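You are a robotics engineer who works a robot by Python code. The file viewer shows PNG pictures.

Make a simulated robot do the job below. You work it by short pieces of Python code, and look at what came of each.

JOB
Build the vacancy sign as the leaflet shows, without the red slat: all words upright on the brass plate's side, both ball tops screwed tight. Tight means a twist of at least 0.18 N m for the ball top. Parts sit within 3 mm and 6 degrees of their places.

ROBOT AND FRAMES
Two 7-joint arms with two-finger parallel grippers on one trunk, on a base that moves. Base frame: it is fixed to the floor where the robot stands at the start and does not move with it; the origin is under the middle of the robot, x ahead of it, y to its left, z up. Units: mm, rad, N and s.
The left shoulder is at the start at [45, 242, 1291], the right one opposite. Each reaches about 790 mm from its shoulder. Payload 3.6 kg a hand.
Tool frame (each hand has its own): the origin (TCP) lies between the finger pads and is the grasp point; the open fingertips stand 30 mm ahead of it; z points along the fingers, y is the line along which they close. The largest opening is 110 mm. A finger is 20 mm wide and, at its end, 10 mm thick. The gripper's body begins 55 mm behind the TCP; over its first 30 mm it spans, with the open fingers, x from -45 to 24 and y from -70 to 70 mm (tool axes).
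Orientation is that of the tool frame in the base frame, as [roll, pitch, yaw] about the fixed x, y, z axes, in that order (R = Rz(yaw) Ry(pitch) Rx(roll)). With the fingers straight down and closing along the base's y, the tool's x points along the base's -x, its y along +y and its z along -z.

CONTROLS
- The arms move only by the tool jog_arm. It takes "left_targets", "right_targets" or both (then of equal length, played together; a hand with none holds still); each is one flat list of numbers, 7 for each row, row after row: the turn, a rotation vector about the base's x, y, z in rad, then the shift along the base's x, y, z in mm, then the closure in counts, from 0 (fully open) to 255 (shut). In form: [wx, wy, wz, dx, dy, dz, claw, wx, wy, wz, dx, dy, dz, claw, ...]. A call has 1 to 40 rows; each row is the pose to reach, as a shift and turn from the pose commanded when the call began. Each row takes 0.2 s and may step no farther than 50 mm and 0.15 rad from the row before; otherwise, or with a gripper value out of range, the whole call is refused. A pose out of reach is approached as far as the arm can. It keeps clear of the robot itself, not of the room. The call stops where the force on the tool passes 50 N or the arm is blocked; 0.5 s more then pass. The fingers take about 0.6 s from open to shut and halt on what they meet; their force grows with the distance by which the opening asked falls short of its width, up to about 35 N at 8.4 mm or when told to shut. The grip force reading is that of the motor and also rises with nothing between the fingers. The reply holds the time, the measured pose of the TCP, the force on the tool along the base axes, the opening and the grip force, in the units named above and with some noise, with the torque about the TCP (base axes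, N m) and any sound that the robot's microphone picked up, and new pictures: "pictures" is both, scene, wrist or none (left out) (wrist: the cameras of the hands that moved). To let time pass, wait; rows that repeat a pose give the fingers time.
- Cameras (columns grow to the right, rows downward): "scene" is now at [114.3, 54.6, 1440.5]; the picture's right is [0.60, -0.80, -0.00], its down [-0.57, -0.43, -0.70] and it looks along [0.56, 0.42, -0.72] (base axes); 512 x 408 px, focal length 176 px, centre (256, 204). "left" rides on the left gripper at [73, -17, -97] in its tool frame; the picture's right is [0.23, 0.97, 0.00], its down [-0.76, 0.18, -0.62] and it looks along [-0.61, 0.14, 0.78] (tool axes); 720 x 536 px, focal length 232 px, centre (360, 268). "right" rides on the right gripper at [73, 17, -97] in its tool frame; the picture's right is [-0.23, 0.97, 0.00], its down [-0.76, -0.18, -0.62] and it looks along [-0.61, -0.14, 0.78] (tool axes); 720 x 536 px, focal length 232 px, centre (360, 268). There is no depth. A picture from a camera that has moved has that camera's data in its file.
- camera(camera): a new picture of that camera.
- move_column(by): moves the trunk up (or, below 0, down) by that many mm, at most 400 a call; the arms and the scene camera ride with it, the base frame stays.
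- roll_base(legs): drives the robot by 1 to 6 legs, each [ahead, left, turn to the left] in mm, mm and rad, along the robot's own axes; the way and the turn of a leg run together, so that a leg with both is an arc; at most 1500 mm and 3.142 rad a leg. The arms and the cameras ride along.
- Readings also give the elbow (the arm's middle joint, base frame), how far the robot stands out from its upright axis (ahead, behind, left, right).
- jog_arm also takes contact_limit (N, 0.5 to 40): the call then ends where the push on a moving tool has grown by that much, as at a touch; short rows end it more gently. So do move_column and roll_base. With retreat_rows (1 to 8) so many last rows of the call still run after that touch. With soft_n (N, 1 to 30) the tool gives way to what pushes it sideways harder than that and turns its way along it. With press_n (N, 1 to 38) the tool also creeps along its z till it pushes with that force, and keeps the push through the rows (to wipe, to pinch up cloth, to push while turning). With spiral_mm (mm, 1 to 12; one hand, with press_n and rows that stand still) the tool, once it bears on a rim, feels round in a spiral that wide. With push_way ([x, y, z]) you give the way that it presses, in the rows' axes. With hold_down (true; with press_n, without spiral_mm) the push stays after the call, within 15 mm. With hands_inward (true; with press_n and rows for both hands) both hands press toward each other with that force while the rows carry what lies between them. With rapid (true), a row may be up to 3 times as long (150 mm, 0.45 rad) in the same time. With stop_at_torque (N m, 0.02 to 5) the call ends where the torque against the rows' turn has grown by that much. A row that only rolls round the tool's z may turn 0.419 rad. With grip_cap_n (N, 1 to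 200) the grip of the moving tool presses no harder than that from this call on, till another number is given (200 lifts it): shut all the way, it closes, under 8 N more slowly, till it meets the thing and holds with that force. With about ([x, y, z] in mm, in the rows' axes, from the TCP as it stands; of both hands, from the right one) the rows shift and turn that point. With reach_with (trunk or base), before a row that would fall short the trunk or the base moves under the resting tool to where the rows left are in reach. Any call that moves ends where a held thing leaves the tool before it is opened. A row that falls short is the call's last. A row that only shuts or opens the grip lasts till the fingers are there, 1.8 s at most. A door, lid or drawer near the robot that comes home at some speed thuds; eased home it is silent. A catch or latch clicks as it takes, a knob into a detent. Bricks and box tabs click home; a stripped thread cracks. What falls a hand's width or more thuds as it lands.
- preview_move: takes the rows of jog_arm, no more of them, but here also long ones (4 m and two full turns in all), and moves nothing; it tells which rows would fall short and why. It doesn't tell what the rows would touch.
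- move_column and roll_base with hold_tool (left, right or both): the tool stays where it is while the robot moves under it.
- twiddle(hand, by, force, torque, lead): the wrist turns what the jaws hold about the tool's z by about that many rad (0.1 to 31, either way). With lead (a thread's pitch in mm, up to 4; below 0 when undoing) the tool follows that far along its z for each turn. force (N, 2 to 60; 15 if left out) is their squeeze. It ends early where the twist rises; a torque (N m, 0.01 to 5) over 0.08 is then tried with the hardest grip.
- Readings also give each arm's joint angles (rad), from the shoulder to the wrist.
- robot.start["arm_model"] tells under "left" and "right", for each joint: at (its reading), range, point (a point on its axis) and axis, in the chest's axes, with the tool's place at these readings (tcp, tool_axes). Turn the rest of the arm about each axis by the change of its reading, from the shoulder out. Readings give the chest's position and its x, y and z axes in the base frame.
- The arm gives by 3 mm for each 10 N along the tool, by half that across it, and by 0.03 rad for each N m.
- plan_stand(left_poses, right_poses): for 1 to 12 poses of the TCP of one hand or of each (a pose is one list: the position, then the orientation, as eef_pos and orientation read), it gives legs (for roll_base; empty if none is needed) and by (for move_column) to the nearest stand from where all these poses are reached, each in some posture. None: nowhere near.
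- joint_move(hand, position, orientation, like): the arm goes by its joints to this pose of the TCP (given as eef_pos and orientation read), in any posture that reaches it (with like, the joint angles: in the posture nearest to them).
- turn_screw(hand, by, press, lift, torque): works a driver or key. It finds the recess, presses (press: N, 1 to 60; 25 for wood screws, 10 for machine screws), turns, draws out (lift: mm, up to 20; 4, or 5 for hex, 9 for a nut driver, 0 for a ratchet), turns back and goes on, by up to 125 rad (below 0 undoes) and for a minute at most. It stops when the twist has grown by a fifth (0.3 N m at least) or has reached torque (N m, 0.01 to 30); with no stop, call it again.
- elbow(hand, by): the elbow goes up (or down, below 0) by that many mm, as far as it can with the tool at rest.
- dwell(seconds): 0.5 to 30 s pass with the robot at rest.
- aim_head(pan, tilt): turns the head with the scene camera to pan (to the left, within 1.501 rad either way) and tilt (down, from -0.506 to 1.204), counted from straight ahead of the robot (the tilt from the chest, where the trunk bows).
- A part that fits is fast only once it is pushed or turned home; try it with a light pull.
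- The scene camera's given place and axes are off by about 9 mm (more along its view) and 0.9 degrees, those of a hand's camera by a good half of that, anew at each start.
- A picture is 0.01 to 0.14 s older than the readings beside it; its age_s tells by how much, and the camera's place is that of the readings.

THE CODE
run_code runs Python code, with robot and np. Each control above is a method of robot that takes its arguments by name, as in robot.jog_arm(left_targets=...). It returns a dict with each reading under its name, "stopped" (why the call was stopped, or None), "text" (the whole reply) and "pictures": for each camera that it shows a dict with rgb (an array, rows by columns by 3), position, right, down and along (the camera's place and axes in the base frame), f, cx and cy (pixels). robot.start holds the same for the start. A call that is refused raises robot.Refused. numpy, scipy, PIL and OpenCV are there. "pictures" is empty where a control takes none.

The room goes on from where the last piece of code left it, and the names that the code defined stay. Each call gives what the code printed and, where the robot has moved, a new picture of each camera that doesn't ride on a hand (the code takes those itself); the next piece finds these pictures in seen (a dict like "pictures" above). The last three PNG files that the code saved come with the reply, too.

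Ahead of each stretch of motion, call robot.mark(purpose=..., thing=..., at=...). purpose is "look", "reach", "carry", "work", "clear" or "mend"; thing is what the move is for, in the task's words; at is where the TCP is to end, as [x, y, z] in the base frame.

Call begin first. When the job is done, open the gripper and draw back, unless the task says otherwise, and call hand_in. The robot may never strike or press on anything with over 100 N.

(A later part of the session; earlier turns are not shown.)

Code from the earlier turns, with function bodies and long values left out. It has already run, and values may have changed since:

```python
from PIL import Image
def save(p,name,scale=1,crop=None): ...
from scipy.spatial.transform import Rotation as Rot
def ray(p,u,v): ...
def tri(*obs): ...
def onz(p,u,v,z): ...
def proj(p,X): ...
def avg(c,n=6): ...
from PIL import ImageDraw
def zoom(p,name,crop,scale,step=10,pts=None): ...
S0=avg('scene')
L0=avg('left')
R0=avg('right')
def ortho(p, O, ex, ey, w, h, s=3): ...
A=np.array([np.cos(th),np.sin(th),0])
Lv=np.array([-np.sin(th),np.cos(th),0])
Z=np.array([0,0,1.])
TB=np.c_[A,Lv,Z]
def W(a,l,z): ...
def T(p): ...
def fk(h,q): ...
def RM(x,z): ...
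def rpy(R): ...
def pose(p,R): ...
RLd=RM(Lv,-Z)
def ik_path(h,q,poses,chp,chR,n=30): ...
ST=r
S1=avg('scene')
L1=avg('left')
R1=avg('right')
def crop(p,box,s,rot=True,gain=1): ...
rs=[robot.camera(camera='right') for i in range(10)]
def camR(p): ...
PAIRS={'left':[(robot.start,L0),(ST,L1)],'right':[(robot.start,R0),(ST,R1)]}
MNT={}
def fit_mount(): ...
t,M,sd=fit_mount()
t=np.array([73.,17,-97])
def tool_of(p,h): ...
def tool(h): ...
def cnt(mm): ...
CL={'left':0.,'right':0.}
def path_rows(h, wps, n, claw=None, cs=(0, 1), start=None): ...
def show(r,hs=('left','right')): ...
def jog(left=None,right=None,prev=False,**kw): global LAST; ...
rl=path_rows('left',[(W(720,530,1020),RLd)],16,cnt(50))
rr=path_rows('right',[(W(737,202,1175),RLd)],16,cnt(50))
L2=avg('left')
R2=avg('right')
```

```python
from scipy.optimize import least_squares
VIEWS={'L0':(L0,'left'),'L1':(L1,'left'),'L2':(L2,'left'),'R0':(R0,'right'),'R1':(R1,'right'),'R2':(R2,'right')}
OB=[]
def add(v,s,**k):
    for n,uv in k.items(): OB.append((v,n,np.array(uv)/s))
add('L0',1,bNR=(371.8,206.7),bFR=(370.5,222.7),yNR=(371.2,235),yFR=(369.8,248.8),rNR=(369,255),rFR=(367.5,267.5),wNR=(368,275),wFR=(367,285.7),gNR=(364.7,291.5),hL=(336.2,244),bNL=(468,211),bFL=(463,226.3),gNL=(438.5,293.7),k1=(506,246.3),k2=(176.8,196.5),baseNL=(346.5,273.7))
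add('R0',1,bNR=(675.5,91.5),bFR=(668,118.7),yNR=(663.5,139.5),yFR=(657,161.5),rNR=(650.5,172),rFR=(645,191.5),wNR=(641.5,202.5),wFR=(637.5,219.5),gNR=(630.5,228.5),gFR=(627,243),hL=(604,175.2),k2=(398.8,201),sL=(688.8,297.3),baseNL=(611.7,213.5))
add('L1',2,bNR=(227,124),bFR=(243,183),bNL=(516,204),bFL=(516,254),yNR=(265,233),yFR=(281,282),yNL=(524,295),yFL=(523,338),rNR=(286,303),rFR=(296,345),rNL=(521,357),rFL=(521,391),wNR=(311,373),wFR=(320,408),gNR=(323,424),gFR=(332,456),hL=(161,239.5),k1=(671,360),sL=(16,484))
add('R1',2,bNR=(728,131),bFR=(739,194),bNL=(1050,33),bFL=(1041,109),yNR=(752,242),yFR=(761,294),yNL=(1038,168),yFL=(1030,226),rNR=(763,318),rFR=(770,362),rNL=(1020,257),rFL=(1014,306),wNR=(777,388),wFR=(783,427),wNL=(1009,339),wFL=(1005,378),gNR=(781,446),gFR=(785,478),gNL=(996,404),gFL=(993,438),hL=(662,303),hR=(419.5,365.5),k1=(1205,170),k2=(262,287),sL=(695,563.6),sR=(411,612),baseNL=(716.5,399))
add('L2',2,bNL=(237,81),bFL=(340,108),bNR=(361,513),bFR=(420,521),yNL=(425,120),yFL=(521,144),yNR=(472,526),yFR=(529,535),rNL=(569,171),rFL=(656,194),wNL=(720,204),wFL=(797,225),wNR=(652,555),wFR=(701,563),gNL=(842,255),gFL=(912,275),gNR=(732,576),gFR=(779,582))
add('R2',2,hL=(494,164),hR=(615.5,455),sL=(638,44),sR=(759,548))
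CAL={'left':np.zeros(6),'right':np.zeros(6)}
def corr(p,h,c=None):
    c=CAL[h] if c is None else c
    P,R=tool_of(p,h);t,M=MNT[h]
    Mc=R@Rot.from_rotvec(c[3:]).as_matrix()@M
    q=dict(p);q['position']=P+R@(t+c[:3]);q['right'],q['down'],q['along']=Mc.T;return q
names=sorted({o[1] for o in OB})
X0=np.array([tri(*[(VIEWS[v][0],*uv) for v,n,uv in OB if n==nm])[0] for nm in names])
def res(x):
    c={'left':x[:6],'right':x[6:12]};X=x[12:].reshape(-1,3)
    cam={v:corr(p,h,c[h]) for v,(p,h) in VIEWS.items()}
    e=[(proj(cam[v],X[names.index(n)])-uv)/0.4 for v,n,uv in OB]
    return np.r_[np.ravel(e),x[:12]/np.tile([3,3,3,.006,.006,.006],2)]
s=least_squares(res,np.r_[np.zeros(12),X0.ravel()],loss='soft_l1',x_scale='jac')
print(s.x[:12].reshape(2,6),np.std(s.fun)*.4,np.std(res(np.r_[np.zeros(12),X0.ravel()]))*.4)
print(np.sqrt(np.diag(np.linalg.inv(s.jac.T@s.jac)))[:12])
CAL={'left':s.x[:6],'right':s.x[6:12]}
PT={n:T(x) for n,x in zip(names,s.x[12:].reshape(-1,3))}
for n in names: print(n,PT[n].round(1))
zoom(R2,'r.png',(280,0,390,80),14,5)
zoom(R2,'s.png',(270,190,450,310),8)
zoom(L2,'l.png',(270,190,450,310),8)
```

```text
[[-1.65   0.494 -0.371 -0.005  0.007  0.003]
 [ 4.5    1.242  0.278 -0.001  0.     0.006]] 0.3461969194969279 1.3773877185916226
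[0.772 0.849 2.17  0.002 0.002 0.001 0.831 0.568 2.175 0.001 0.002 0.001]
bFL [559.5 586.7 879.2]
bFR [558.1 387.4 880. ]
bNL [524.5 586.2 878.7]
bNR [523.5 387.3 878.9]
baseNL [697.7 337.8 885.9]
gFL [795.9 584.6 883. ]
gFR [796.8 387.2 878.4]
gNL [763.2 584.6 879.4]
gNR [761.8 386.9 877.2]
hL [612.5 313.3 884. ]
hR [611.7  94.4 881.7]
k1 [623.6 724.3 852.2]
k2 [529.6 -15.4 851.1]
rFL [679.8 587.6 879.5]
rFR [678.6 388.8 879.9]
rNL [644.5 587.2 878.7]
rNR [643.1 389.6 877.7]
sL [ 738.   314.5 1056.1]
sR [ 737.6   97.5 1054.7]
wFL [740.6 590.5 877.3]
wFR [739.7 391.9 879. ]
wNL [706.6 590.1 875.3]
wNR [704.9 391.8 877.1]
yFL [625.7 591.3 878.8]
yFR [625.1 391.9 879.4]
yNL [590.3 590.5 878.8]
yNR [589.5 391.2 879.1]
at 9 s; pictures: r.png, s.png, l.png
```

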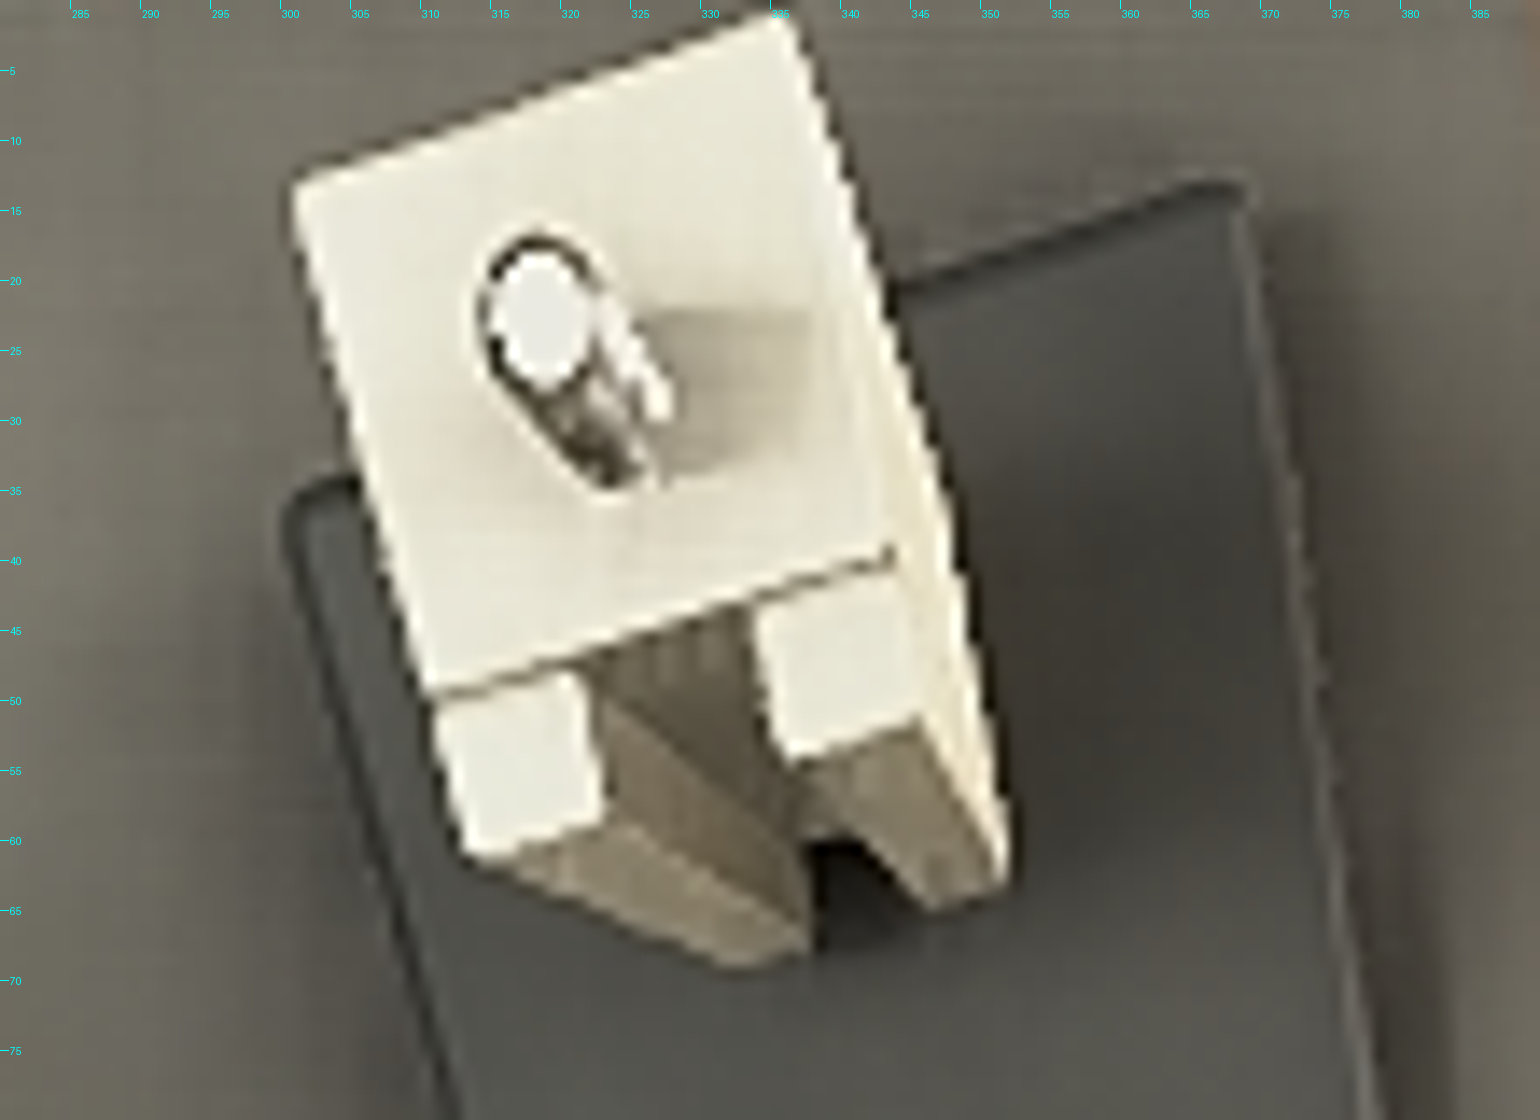

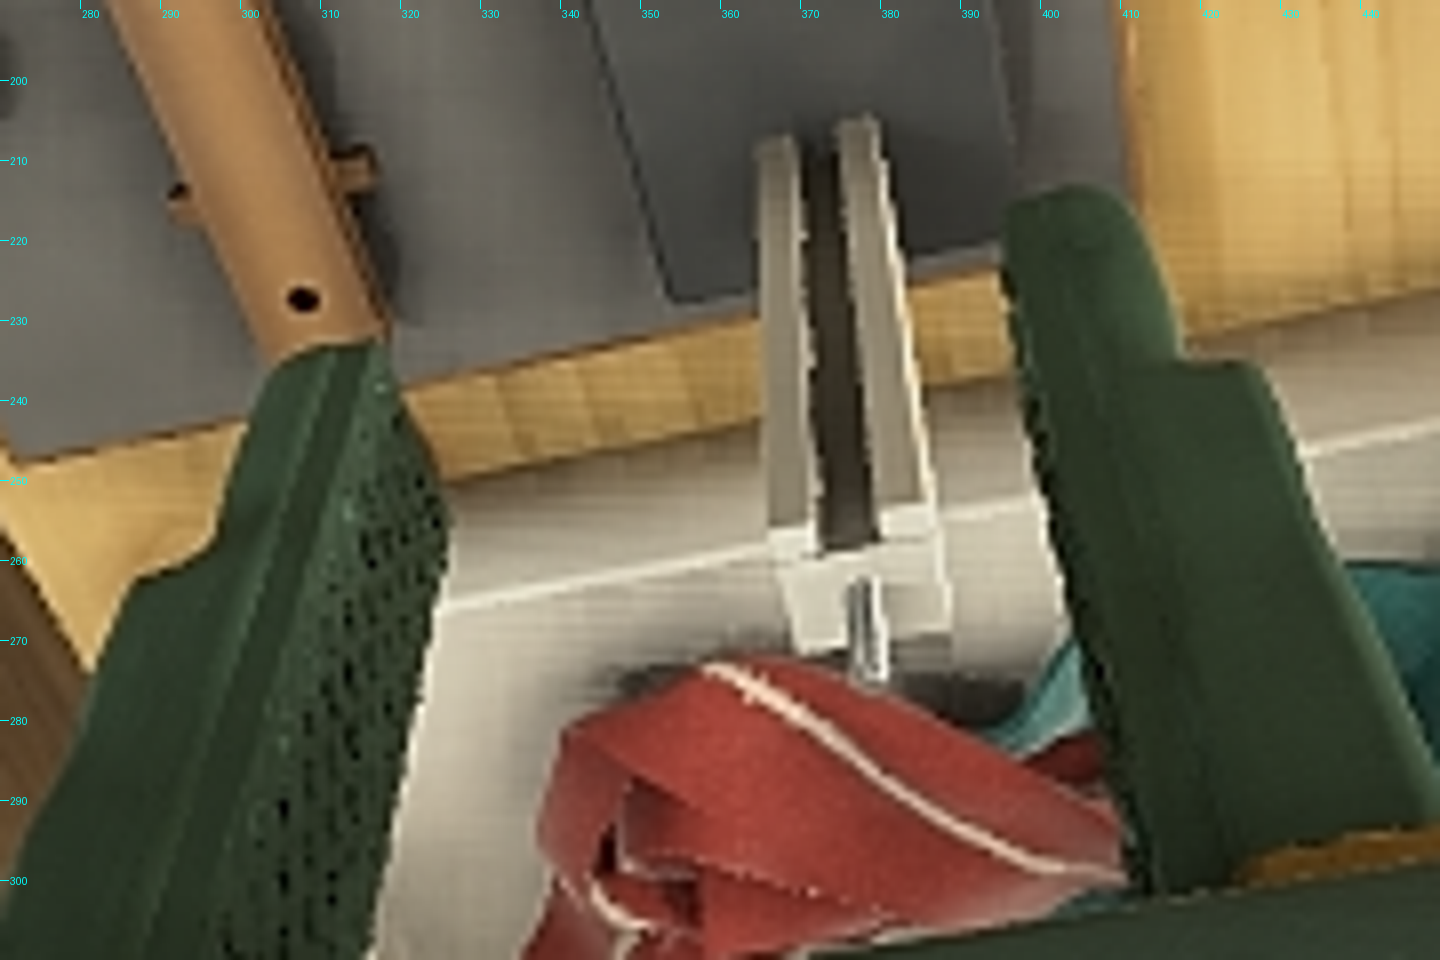

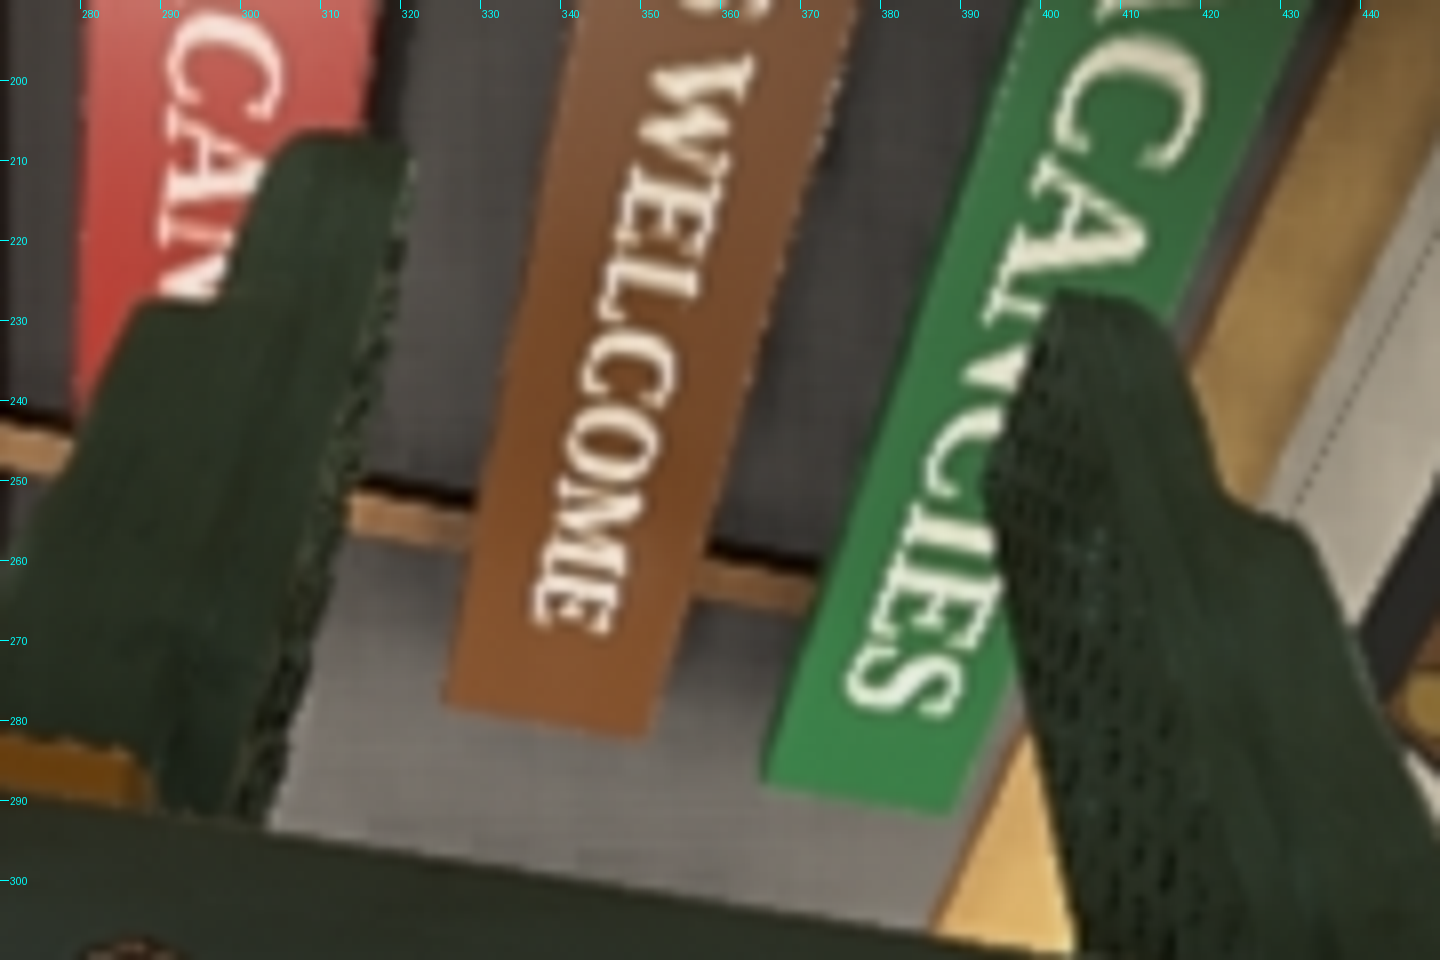

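```python
from scipy.ndimage import map_coordinates
import itertools
def Rz(y): c,s=np.cos(y),np.sin(y);return np.array([[c,-s,0],[s,c,0],[0,0,1.]])
SG=np.array(list(itertools.product([-1,1],repeat=3)),float)
def sil_edges(box,C):
    c,R,h=box;q=R.T@(C-c);out=[]
    for k in range(3):
        i,j=[m for m in range(3) if m!=k]
        for si in(-1,1):
            for sj in(-1,1):
                if (si*q[i]>h[i])!=(sj*q[j]>h[j]):
                    a=np.zeros(3);a[i]=si;a[j]=sj;b=a.copy();a[k]=-1;b[k]=1;out.append((a,b))
    return out
def bp(box,s): return box[0]+(np.array(s)*box[2])@box[1].T
def hit(box,C,X,m=0):
    c,R,h=box;o=R.T@(C-c);d=(X-C)@R;d=np.where(abs(d)<1e-9,1e-9,d)
    t1=(-(h+m)-o)/d;t2=((h+m)-o)/d
    tn=np.minimum(t1,t2).max(1);tf=np.maximum(t1,t2).min(1);return (tn<tf)&(tn<1)&(tf>0)
def hand_boxes(P,R,op):
    f=lambda c,h:(P+R@np.array(c,float),R,np.array(h,float))
    return [f([0,op/2+8,-12],[11,8,43]),f([0,-op/2-8,-12],[11,8,43]),f([-10,0,-100],[35,80,46])]
def find_edge(img,uv,n,w=2.0):
    t=np.arange(-w-1,w+1.01,.25);tg=np.array([-n[1],n[0]]);pr=0
    for k in(-1,0,1):
        xy=uv[:,None,:]+t[None,:,None]*n+k*tg-.5
        pr=pr+np.stack([map_coordinates(img[...,c],[xy[...,1],xy[...,0]],order=1) for c in range(3)],-1)/3
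    g=np.linalg.norm(pr[:,4:]-pr[:,:-4],axis=-1);tt=t[2:-2];o=[];m=[]
    for gi in g:
        k=2+np.argmax(gi[2:-2]);sl=slice(max(k-5,0),k+6);ww=np.clip(gi[sl]-.5*gi[k],0,None);o.append((ww*tt[sl]).sum()/max(ww.sum(),1e-9));m.append(gi[k] if 2<k<len(gi)-3 else 0)
    return uv+np.array(o)[:,None]*n,np.array(m)
def measure(cam,boxes,use,occ,w=2.0,thr=12,sp=4):
    C=cam['position'];out=[];img=np.asarray(cam['rgb'],float)
    for nm in use:
        b=boxes[nm]
        for sa,sb in sil_edges(b,C):
            P0_,P1_=bp(b,sa),bp(b,sb)
            if min((P0_-C)@cam['along'],(P1_-C)@cam['along'])<20: continue
            u0,u1=proj(cam,P0_),proj(cam,P1_);Ln=np.linalg.norm(u1-u0)
            if Ln<8: continue
            s=np.linspace(min(3/Ln,.3),1-min(3/Ln,.3),int(np.clip(Ln/sp,2,30)));X=P0_+s[:,None]*(P1_-P0_);uv=proj(cam,X)
            ok=(uv[:,0]>4)&(uv[:,0]<img.shape[1]-4)&(uv[:,1]>4)&(uv[:,1]<img.shape[0]-4)
            for k,o in boxes.items():
                if k!=nm: ok&=~hit(o,C,X,2.5)
            for o in occ: ok&=~hit(o,C,X,2.5)
            if not ok.any(): continue
            d=(u1-u0)/Ln;e,m=find_edge(img,uv[ok],np.array([-d[1],d[0]]),w)
            if (m>thr).any(): out.append((nm,sa,sb,e[m>thr]))
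    return out
def edge_res(cam,boxes,ms):
    r=[]
    for nm,sa,sb,e in ms:
        u0,u1=proj(cam,bp(boxes[nm],np.array([sa,sb])));d=(u1-u0)/np.linalg.norm(u1-u0);r.append((e-u0)@np.array([-d[1],d[0]]))
    return np.concatenate(r) if r else np.zeros(0)
PR=dict(sw=35,sl=199,st=6.5,sz=879,ga=737.8,gl=206,gy=0,bw=80,bl=264,bz=885,bt=18,pw=22,pin=93,pout=118,pz=1031,gb=100,gw=8,sp=109,stz=1055.5,ra=612,rl=204,ry=0,rw=28,rL=252,rz=882,rt=8,
 fx=10,fx2=-10,fz=30,fd=0,scx=24,scz=-62,sc1=25,sc2=50,k1a=623.6,k1l=724,k2a=529.6,k2l=-15,kz=852)
for k in 'byrwg':
    c=np.mean([PT[k+e] for e in('NL','NR','FL','FR')],0);PR[k+'_a']=c[0];PR[k+'_l']=c[1];PR[k+'_y']=0
for h in('left','right'):
    for i in range(6):PR[h+str(i)]=CAL[h][i]
def sg(q,a,l,z): return W(q['ga'],q['gl'],0)+TB@Rz(q['gy'])@np.array([a,l,z],float)
def world(q):
    B={}
    for k in 'byrwg': B[k]=(W(q[k+'_a'],q[k+'_l'],q['sz']-q['st']/2),TB@Rz(q[k+'_y']),np.array([q['sw'],q['sl'],q['st']])/2)
    Rg=TB@Rz(q['gy'])
    B['base']=(sg(q,0,0,q['bz']-q['bt']/2),Rg,np.array([q['bw'],q['bl'],q['bt']])/2)
    for n,s in(('pL',1),('pR',-1)): B[n]=(sg(q,0,s*(q['pin']+q['pout'])/2,(q['pz']+q['bz'])/2),Rg,np.array([q['pw'],q['pout']-q['pin'],q['pz']-q['bz']])/2)
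    B['rail']=(W(q['ra'],q['rl'],q['rz']-q['rt']/2),TB@Rz(q['ry']),np.array([q['rw'],q['rL'],q['rt']])/2)
    return B
def wpt(q,n):
    if n[0]=='s': return sg(q,0,q['sp']*(1 if n[1]=='L' else -1),q['stz'])
    if n[0]=='h': return W(q['ra'],q['rl'],q['rz'])+TB@Rz(q['ry'])@np.array([0,q['sp']*(1 if n[1]=='L' else -1),0])
    if n[0]=='k': return W(q[n+'a'],q[n+'l'],q['kz'])
    # G side(L/R) N/F  g(groove)/p(outer)  i/b/o
    return sg(q,(1 if n[2]=='F' else -1)*q['gw' if n[3]=='g' else 'pw']/2,(1 if n[1]=='L' else -1)*q[{'i':'pin','b':'gb','o':'pout'}[n[4]]],q['pz'])
OB=[o for o in OB if o[1] in('sL','sR','hL','hR','k1','k2') and o[0]!='R2']
add('R2',1,hL=(247,82),hR=(307.8,227.4),sL=(318.7,22.8),sR=(379,274.7),GLNpo=(300.8,13.3),GLFpo=(336,0.3),GLNpb=(310.4,50),GLFpb=(343.5,39.8),GLNgb=(321,47),GLFgb=(333.4,43.1),GLNpi=(313.1,61.6),GLNgi=(323.2,58.4),GLFgi=(335.9,54.6),GLFpi=(345.8,51.3),GRNpi=(366,256.1),GRNgi=(371.9,255.2),GRFgi=(379.6,253.7),GRFpi=(385.7,252.8),GRNgb=(372.4,259),GRFgb=(380,257.6),GRNpo=(369.2,271.6))
OPEN={'L0':110,'L1':110,'L2':50,'R0':110,'R1':110,'R2':50}
SCR={'left':[(400,604.5),(572.5,629),(926,679.5),(1049,696.5)],'right':[(400.5,711.5),(517,695),(848,648.5),(1007,626.5)]}
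TIPS=[('right',50,-1,'fx',(318,232.3)),('right',50,-1,'fx2',(326.5,254.5)),('right',50,1,'fx',(395,214.7)),('left',50,-1,'fx',(322,207.3)),('left',50,1,'fx',(400.8,225.7)),('left',50,1,'fx2',(392.7,249.5)),
('right',110,-1,'fx',(275.3,241)),('right',110,-1,'fx2',(287.3,262)),('left',110,-1,'fx',(271,197)),('left',110,-1,'fx2',(271,227.5)),('left',110,1,'fx',(443.5,234.7)),('left',110,1,'fx2',(433,256))]
USE={v:list(world(PR)) for v in VIEWS}
cal=lambda q,h:np.array([q[h+str(i)] for i in range(6)])
def tcam(h,c):
    t,M=MNT[h];Mc=Rot.from_rotvec(c[3:]).as_matrix()@M
    return dict(position=t+c[:3],right=Mc[:,0],down=Mc[:,1],along=Mc[:,2],f=231.8,cx=360.,cy=268.)
for h,op,sd,fx,uv in TIPS:
    print(h,op,sd,fx,onz(tcam(h,CAL[h]),*uv,30))
for h in SCR:
    for uv in SCR[h]:
        o,d=ray(tcam(h,CAL[h]),uv[0]/2,uv[1]/2);print(h,o+d*(24-o[0])/d[0])
```

```text
right 50 -1 fx [ 13.096 -24.066  30.   ]
right 50 -1 fx2 [ -4.201 -24.34   30.   ]
right 50 1 fx [13.673 24.221 30.   ]
left 50 -1 fx [ 12.62  -24.624  30.   ]
left 50 1 fx [11.465 23.866 30.   ]
left 50 1 fx2 [-6.295 24.433 30.   ]
right 110 -1 fx [ 13.48  -52.788  30.   ]
right 110 -1 fx2 [ -3.9   -52.448  30.   ]
left 110 -1 fx [ 12.356 -53.305  30.   ]
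left 110 -1 fx2 [ -7.331 -53.42   30.   ]
left 110 1 fx [11.431 52.229 30.   ]
left 110 1 fx2 [-5.313 52.575 30.   ]
left [ 24.    -43.865 -59.312]
left [ 24.    -24.007 -59.346]
left [ 24.     23.922 -59.477]
left [ 24.     43.456 -59.428]
right [ 24.    -46.326 -56.818]
right [ 24.    -26.103 -56.92 ]
right [ 24.     23.183 -57.228]
right [ 24.     43.31  -57.406]
at 9 s; pictures: none, as the robot has not moved
```

```python
EXTRA=lambda q,v:{}
FREEV=['L0','R0','L1','R1']
for v in FREEV:
    for i in range(6): PR.setdefault(v+'_%d'%i,0.)
def vcam(q,v):
    p,h=VIEWS[v];c=cal(q,h)
    if v in FREEV: c=c+np.array([q[v+'_%d'%i] for i in range(6)])
    return corr(p,h,c)
def solve(ws=(3,2,1.5),verbose=True):
    global PR,MS,SD
    keys=list(PR)
    for w in ws:
        B=world(PR);MS={}
        for v,(p,h) in VIEWS.items():
            MS[v]=measure(vcam(PR,v),{**B,**EXTRA(PR,v)},USE[v],hand_boxes(*tool_of(p,h),OPEN[v]),w) if w else []
        x0=np.array([PR[k] for k in keys],float)
        def res(x):
            q=dict(zip(keys,x));B=world(q);cam={v:vcam(q,v) for v in VIEWS};r=[]
            for v in VIEWS: r.append(edge_res(cam[v],{**B,**EXTRA(q,v)},MS[v])/0.5)
            for v,n,uv in OB: r.append((proj(cam[v],wpt(q,n))-uv)/0.35)
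            tc={h:tcam(h,cal(q,h)) for h in SCR}
            for h,op,sd,fx,uv in TIPS: r.append((proj(tc[h],[q[fx],sd*(op/2+q['fd']),q['fz']])-uv)/0.6)
            for h in SCR:
                for y,uv in zip([-q['sc2'],-q['sc1'],q['sc1'],q['sc2']],SCR[h]): r.append((proj(tc[h],[q['scx'],y,q['scz']])-np.array(uv)/2)/0.5)
                r.append(cal(q,h)/[3,3,3,.006,.006,.006])
            for v in FREEV: r.append(np.array([q[v+'_%d'%i] for i in range(6)])/[.2,.2,.2,.0005,.0005,.0005])
            r.append((x-x0)/20)
            return np.concatenate(r)
        s=least_squares(res,x0,loss='cauchy',x_scale='jac',max_nfev=8)
        PR=dict(zip(keys,s.x));SD=dict(zip(keys,np.sqrt(np.abs(np.diag(np.linalg.pinv(s.jac.T@s.jac))))))
        print(w,len(s.fun),np.median(abs(s.fun))*.5)
    for h in CAL: CAL[h]=cal(PR,h)
    if verbose: print(', '.join('%s %.4g(%.2g)'%(k,PR[k],SD[k]) if abs(PR[k])<10 else '%s %.2f(%.2g)'%(k,PR[k],SD[k]) for k in keys))
import time;t0=time.time()
solve((0,3,2,1.5));print(time.time()-t0)
def overlay(cam,B,name,box,s,ms=None):
    im=crop(cam,box,s,False);d=ImageDraw.Draw(im)
    for nm,b in B.items():
        for sa,sb in sil_edges(b,cam['position']):
            X=bp(b,np.array([sa,sb]))
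            if ((X-cam['position'])@cam['along']).min()<5: continue
            u=(proj(cam,X)-box[:2])*s;d.line(u.ravel().tolist(),fill='cyan')
    for nm,sa,sb,e in ms or []:
        for u in (e-box[:2])*s: d.ellipse([u[0]-1.5,u[1]-1.5,u[0]+1.5,u[1]+1.5],fill='magenta')
    im.save(name)
overlay(vcam(PR,'R2'),world(PR),'r.png',(200,0,440,290),5,MS['R2'])
overlay(vcam(PR,'L2'),world(PR),'l.png',(100,20,480,310),4,MS['L2'])
overlay(vcam(PR,'R1'),world(PR),'s.png',(180,10,560,320),4,MS['R1'])
```

```text
0 238 0.049786565394061164
3 2022 0.612311062975798
2 1913 0.1940676238385244
1.5 1983 0.13001508065984552
sw 35.62(0.1), sl 200.52(0.3), st 1.283(0.32), sz 878.55(2.1), ga 737.59(0.3), gl 205.73(0.39), gy -0.002936(0.0013), bw 83.62(0.4), bl 264.03(0.63), bz 885.67(2.3), bt 17.59(0.81), pw 25.58(0.23), pin 94.49(0.25), pout 120.39(0.27), pz 1033.36(2.1), gb 100.49(0.29), gw 9.644(0.4), sp 109.01(0.28), stz 1056.21(2.1), ra 612.29(0.29), rl 204.70(0.49), ry -0.004045(0.0014), rw 29.88(0.27), rL 254.55(1.3), rz 882.83(2.2), rt 0.3349(0.68), fx 4.711(4.3), fx2 -14.83(5.5), fz 45.75(8.2), fd 3.968(2.2), scx 25.42(3.9), scz -59.74(3.8), sc1 23.20(0.66), sc2 42.83(2.2), k1a 623.23(0.57), k1l 724.94(0.74), k2a 529.32(0.6), k2l -16.18(0.81), kz 851.50(2.3), b_a 541.50(0.23), b_l 487.06(0.32), b_y -0.003586(0.0014), y_a 607.67(0.21), y_l 491.09(0.34), y_y -0.003403(0.0015), r_a 662.33(0.22), r_l 488.52(0.37), r_y -0.005677(0.0017), w_a 723.80(0.25), w_l 491.03(0.4), w_y -0.006312(0.0016), g_a 780.83(0.33), g_l 487.14(1.3), g_y -0.004312(0.002), left0 -0.6906(0.58), left1 1.18(0.39), left2 -0.2868(2.1), left3 -0.005094(0.0011), left4 0.005878(0.0013), left5 0.001602(0.0013), right0 4.832(0.52), right1 1.505(0.38), right2 -0.6012(2.1), right3 0.0007894(0.00089), right4 0.0006522(0.0012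), right5 0.004676(0.0011), L0_0 2.611(1.2), L0_1 -1.796(2.2), L0_2 -0.1144(0.32), L0_3 0.0008536(0.0035), L0_4 -0.003903(0.0021), L0_5 -0.0004714(0.0021), R0_0 0.1513(0.46), R0_1 -1.71(1.3), R0_2 0.01741(0.2), R0_3 -0.00238(0.0017), R0_4 0.0004197(0.0012), R0_5 0.0002995(0.00078), L1_0 0.07871(0.24), L1_1 -0.09157(0.26), L1_2 -0.002351(0.19), L1_3 0.0002148(0.00058), L1_4 -0.000138(0.00053), L1_5 0.0004289(0.00095), R1_0 -0.1865(0.54), R1_1 0.1197(0.3), R1_2 0.1158(0.27), R1_3 4.638e-05(0.00048), R1_4 -0.0003544(0.00091), R1_5 0.0004356(0.00088)
4.898240089416504
at 9 s; pictures: r.png, l.png, s.png
```

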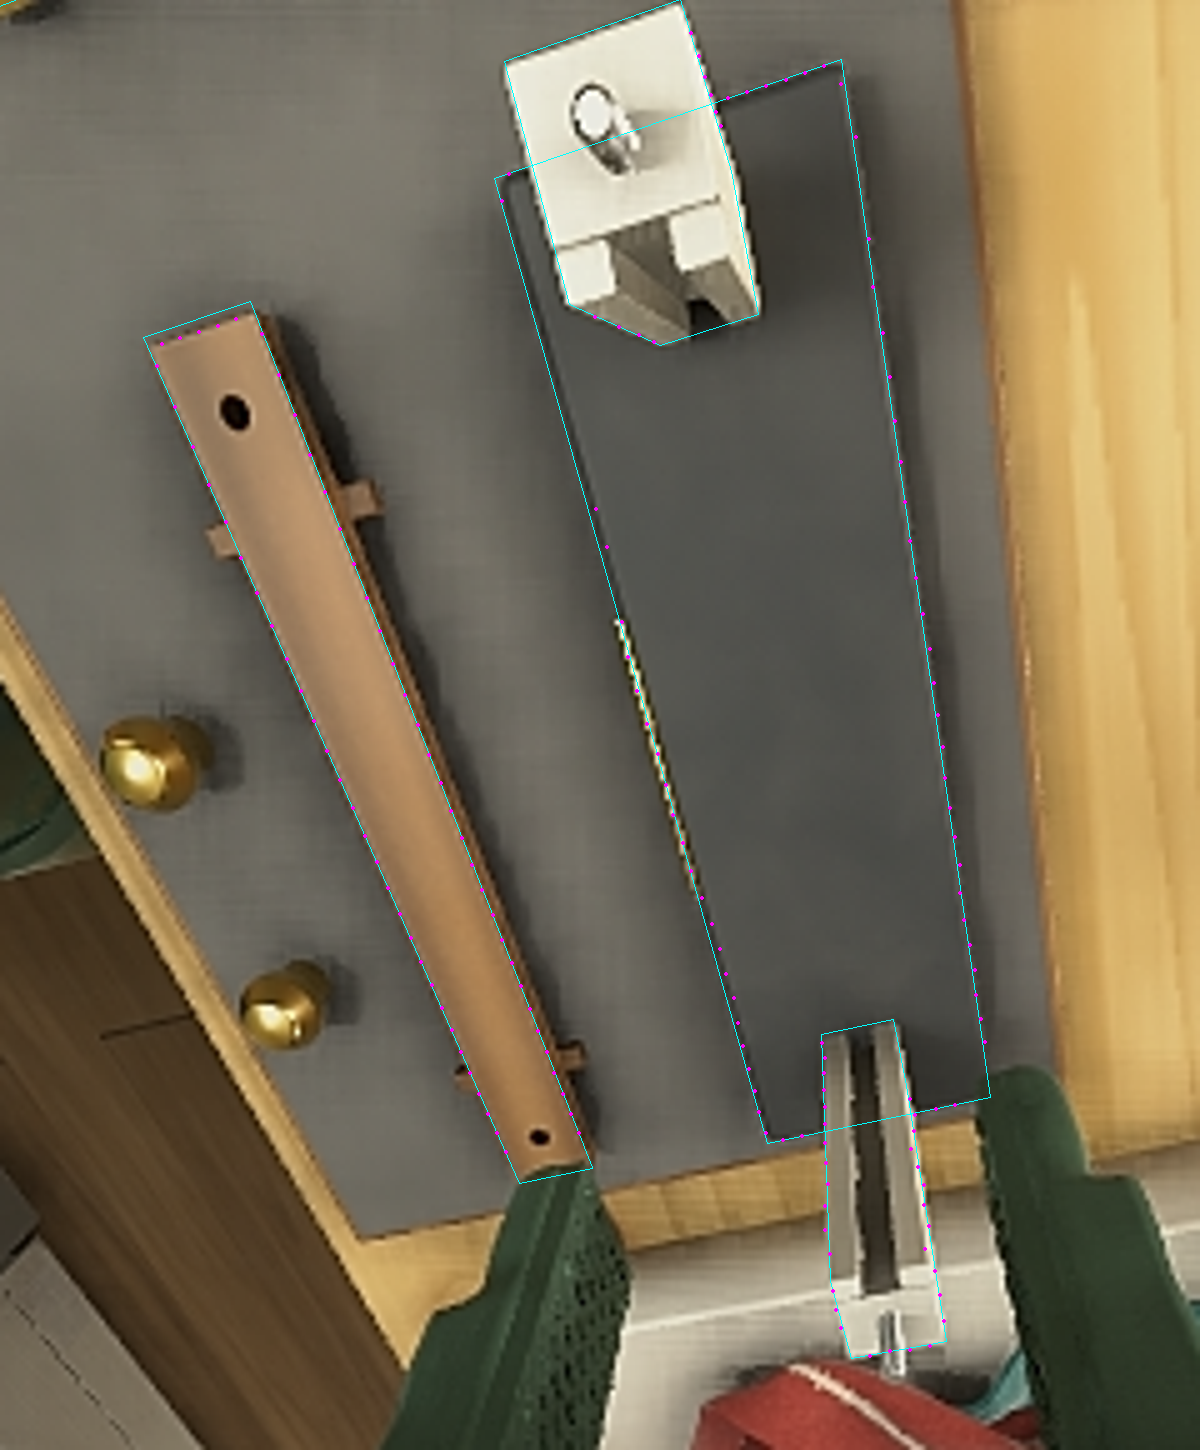

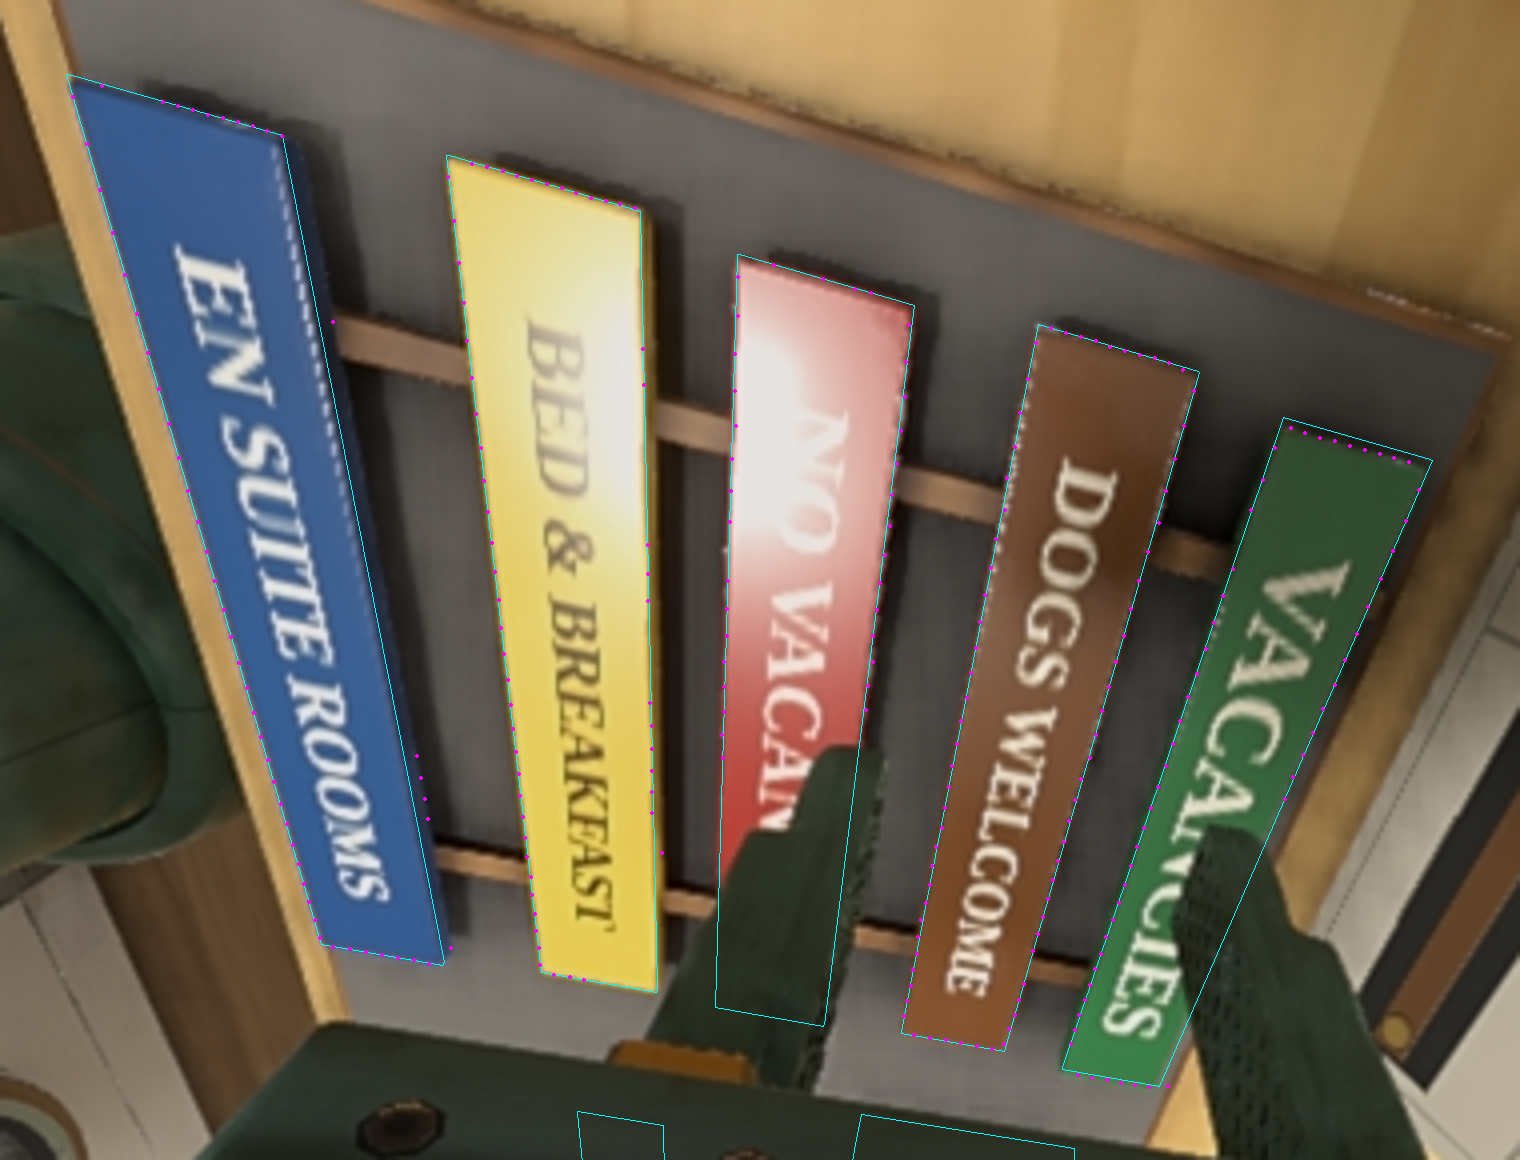

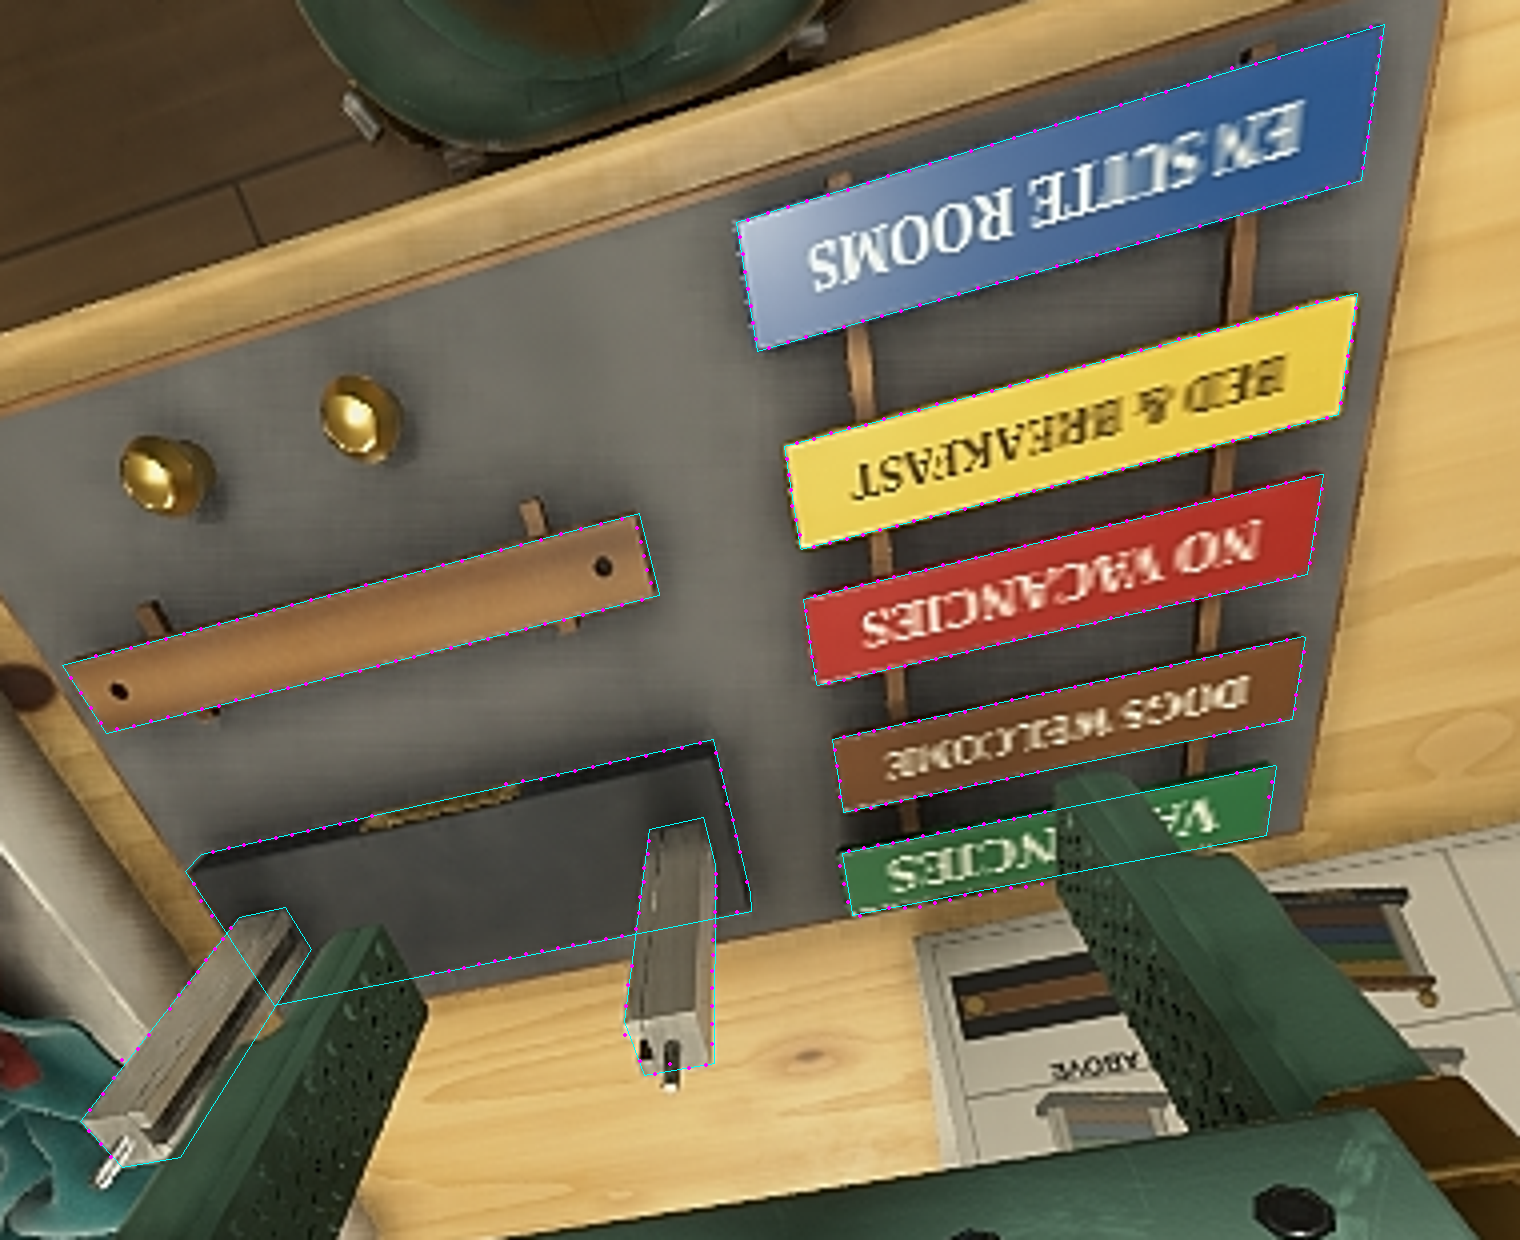

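```python
C_={v:vcam(PR,v) for v in VIEWS}
def t3(*o):
    x,e=tri(*[(C_[v],u,w) for v,u,w in o]);return T(x).round(1),e
print('mat NL',t3(('L0',479.5,203),('L1',279.5,97),('R1',543,1)))
print('mat FL',t3(('L2',478,105),('L1',276.5,248),('R1',506.5,218)))
print('mat NR',t3(('L0',207.5,191),('R1',154.5,119.5),('R2',272,248.5),('R0',432.5,176.5)))
print('batten L',[T(onz(C_['L2'],u,v,870.5)).round(1) for u,v in [(190,101),(190,112),(330,138),(330,148)]])
print('leaflet 8/above bottom',t3(('L2',473,177.5),('R1',456,233)))
print('leaflet ball L',t3(('L2',644.5,73),('R1',536.8,260),('L1',283.5,289.5)))
print('leaflet ball R',t3(('L2',558,164),('L1',258.5,281)))
print('leaflet topview ball R',t3(('L2',449,278.5),('R1',424.5,261.5),('R0',659,261)))
S2=avg('scene')
# scene calibration
so=[(wpt(PR,'sL'),(268.4,207.5)),(wpt(PR,'hL'),(266.9,271.3)),(wpt(PR,'hR'),(334.3,274.9)),(wpt(PR,'k1'),(151.3,266.8)),(sg(PR,-41.8,132,885.7),(260.3,248.8)),(sg(PR,-41.8,-132,885.7),(333.5,252)),(bp(world(PR)['y'],[-1,1,1]),(182.3,275.2)),(bp(world(PR)['y'],[1,-1,1]),(244,266.8)),(bp(world(PR)['g'],[1,-1,1]),(249.3,228))]
def scorr(p,c):
    q=dict(p);M=camR(p);q['position']=p['position']+M@c[:3];q['right'],q['down'],q['along']=(M@Rot.from_rotvec(c[3:]).as_matrix()).T;return q
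so0=[(wpt(PR,'sL'),(262,152.7)),(wpt(PR,'sR'),(313.3,164.8)),(wpt(PR,'hL'),(249.8,200.5)),(wpt(PR,'hR'),(296.7,216.5)),(wpt(PR,'k1'),(184.5,180.2)),(wpt(PR,'k2'),(317.5,247))]
s=least_squares(lambda c:np.r_[np.ravel([(proj(scorr(S1,c),X)-uv)/.4 for X,uv in so]+[(proj(scorr(S0,c),X)-uv)/.4 for X,uv in so0]),c/[5,5,7,.01,.01,.01]],np.zeros(6));SC=s.x;print(SC,np.std(s.fun)*.4)
P,R=tool_of(R1,'right')
zoom(scorr(S1,SC),'s.png',(205,165,295,225),14,5,[P+R@np.array([x,y,z]) for x in(-10,10) for y in(-55,55) for z in(30,40)])
P,R=tool_of(R2,'right')
zoom(scorr(S2,SC),'r.png',(280,140,350,210),14,5,[P+R@np.array([x,-30,z]) for x in(-10,10) for z in(30,40)])
```

```text
mat NL (array([513.3, 614.8, 858.3]), [0.9, 1.6, 1.0])
mat FL (array([811.5, 613.9, 860.8]), [1.8, 1.9, 1.5])
mat NR (array([509.8,  53.7, 857.9]), [2.6, 0.2, 0.8, 2.5])
batten L [array([564.1, 558.1, 870.5]), array([562.4, 549.6, 870.5]), array([686. , 557.4, 870.5]), array([687.3, 549. , 870.5])]
leaflet 8/above bottom (array([876.3, 541. , 789.1]), [2.8, 2.8])
leaflet ball L (array([878.2, 649. , 926.2]), [1.0, 0.7, 1.0])
leaflet ball R (array([876. , 588.6, 913.2]), [0.4, 0.4])
leaflet topview ball R (array([855.9, 442.3, 897.2]), [0.5, 0.6, 0.7])
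[ 2.158  5.749 -2.337  0.003 -0.007  0.007] 0.2874143358768068
at 9 s; pictures: s.png, r.png
```

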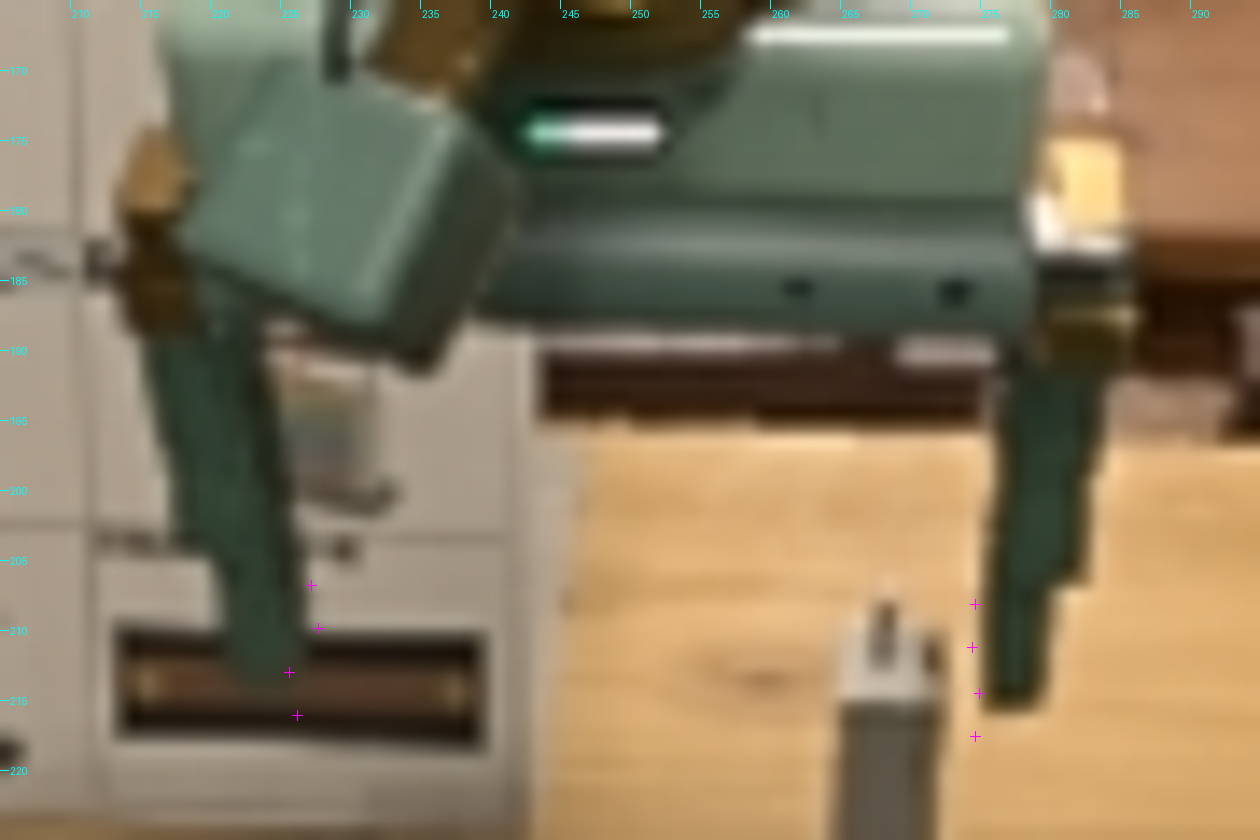

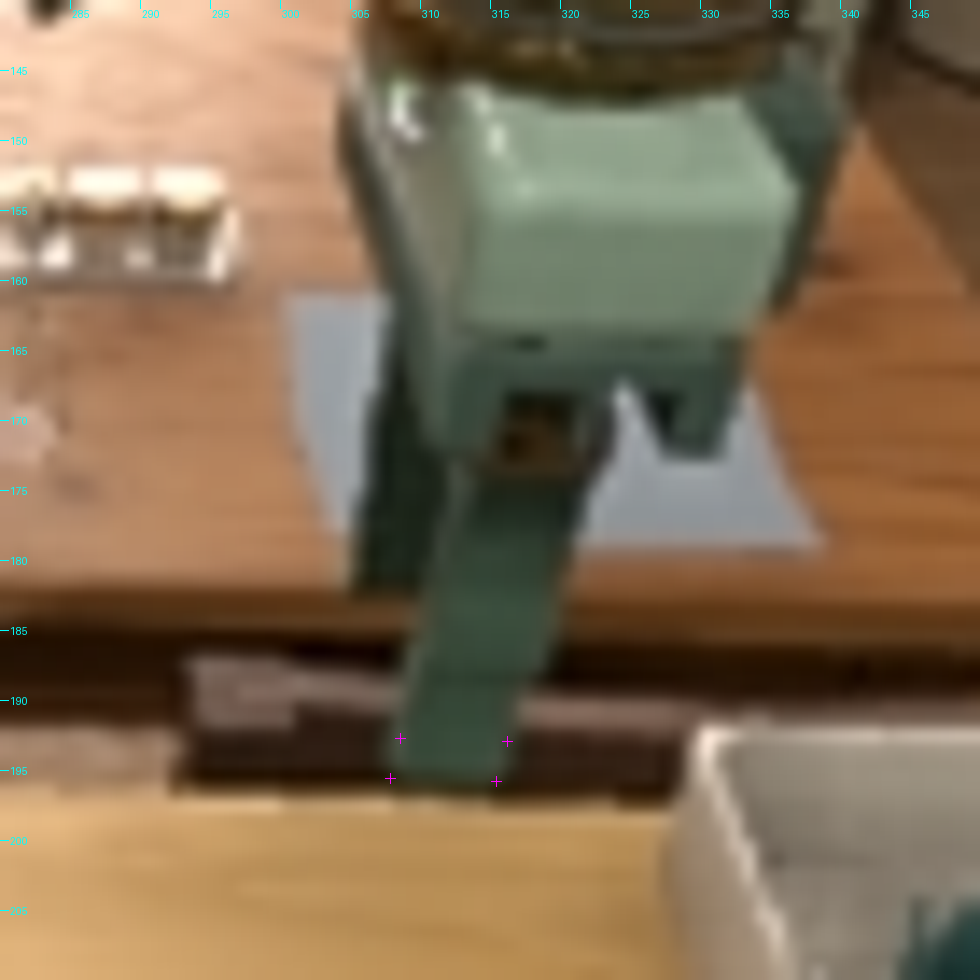

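```python
PR0=dict(PR)
Y=Rz(-0.004)
RLd=Y@RM(Lv,-Z);RLf=Y@RM(Lv,A)
g=W(PR['w_a'],PR['w_l']+39,899.5)
robot.mark(purpose="reach",thing="brown slat",at=g.tolist())
r=jog(left=path_rows('left',[(g,RLd)],8,cnt(45),(0,.3)))
L3=avg('left')
save(L3,'l.png',2)
print(Rot.from_matrix(TB.T@tool('left')[1]@RLd.T@TB).as_rotvec())
```

```text
t 10.7 stopped None
  left [725.  529.3 902.6] F [-0.5  0.9  3.2] M [0.04 0.1  0.02] open 45.6 grip 0.1 q [ 0.8   0.37 -0.76  1.3   1.41 -2.06 -0.34] elb [ 467.  661. 1082.]
  right [ 737.9  201.6 1173.6] F [0.1 0.5 0. ] M [ 0.01 -0.    0.02] open 50.0 grip 0.1 q [ 1.95  0.4  -1.83  1.36 -1.84  1.82 -1.23] elb [ 543.   -8. 1377.]
  * left joints allow a turn about the tool's z of: [2.618, -3.84]
[-0.    -0.004 -0.002]
at 11 s; pictures: scene, l.png
```

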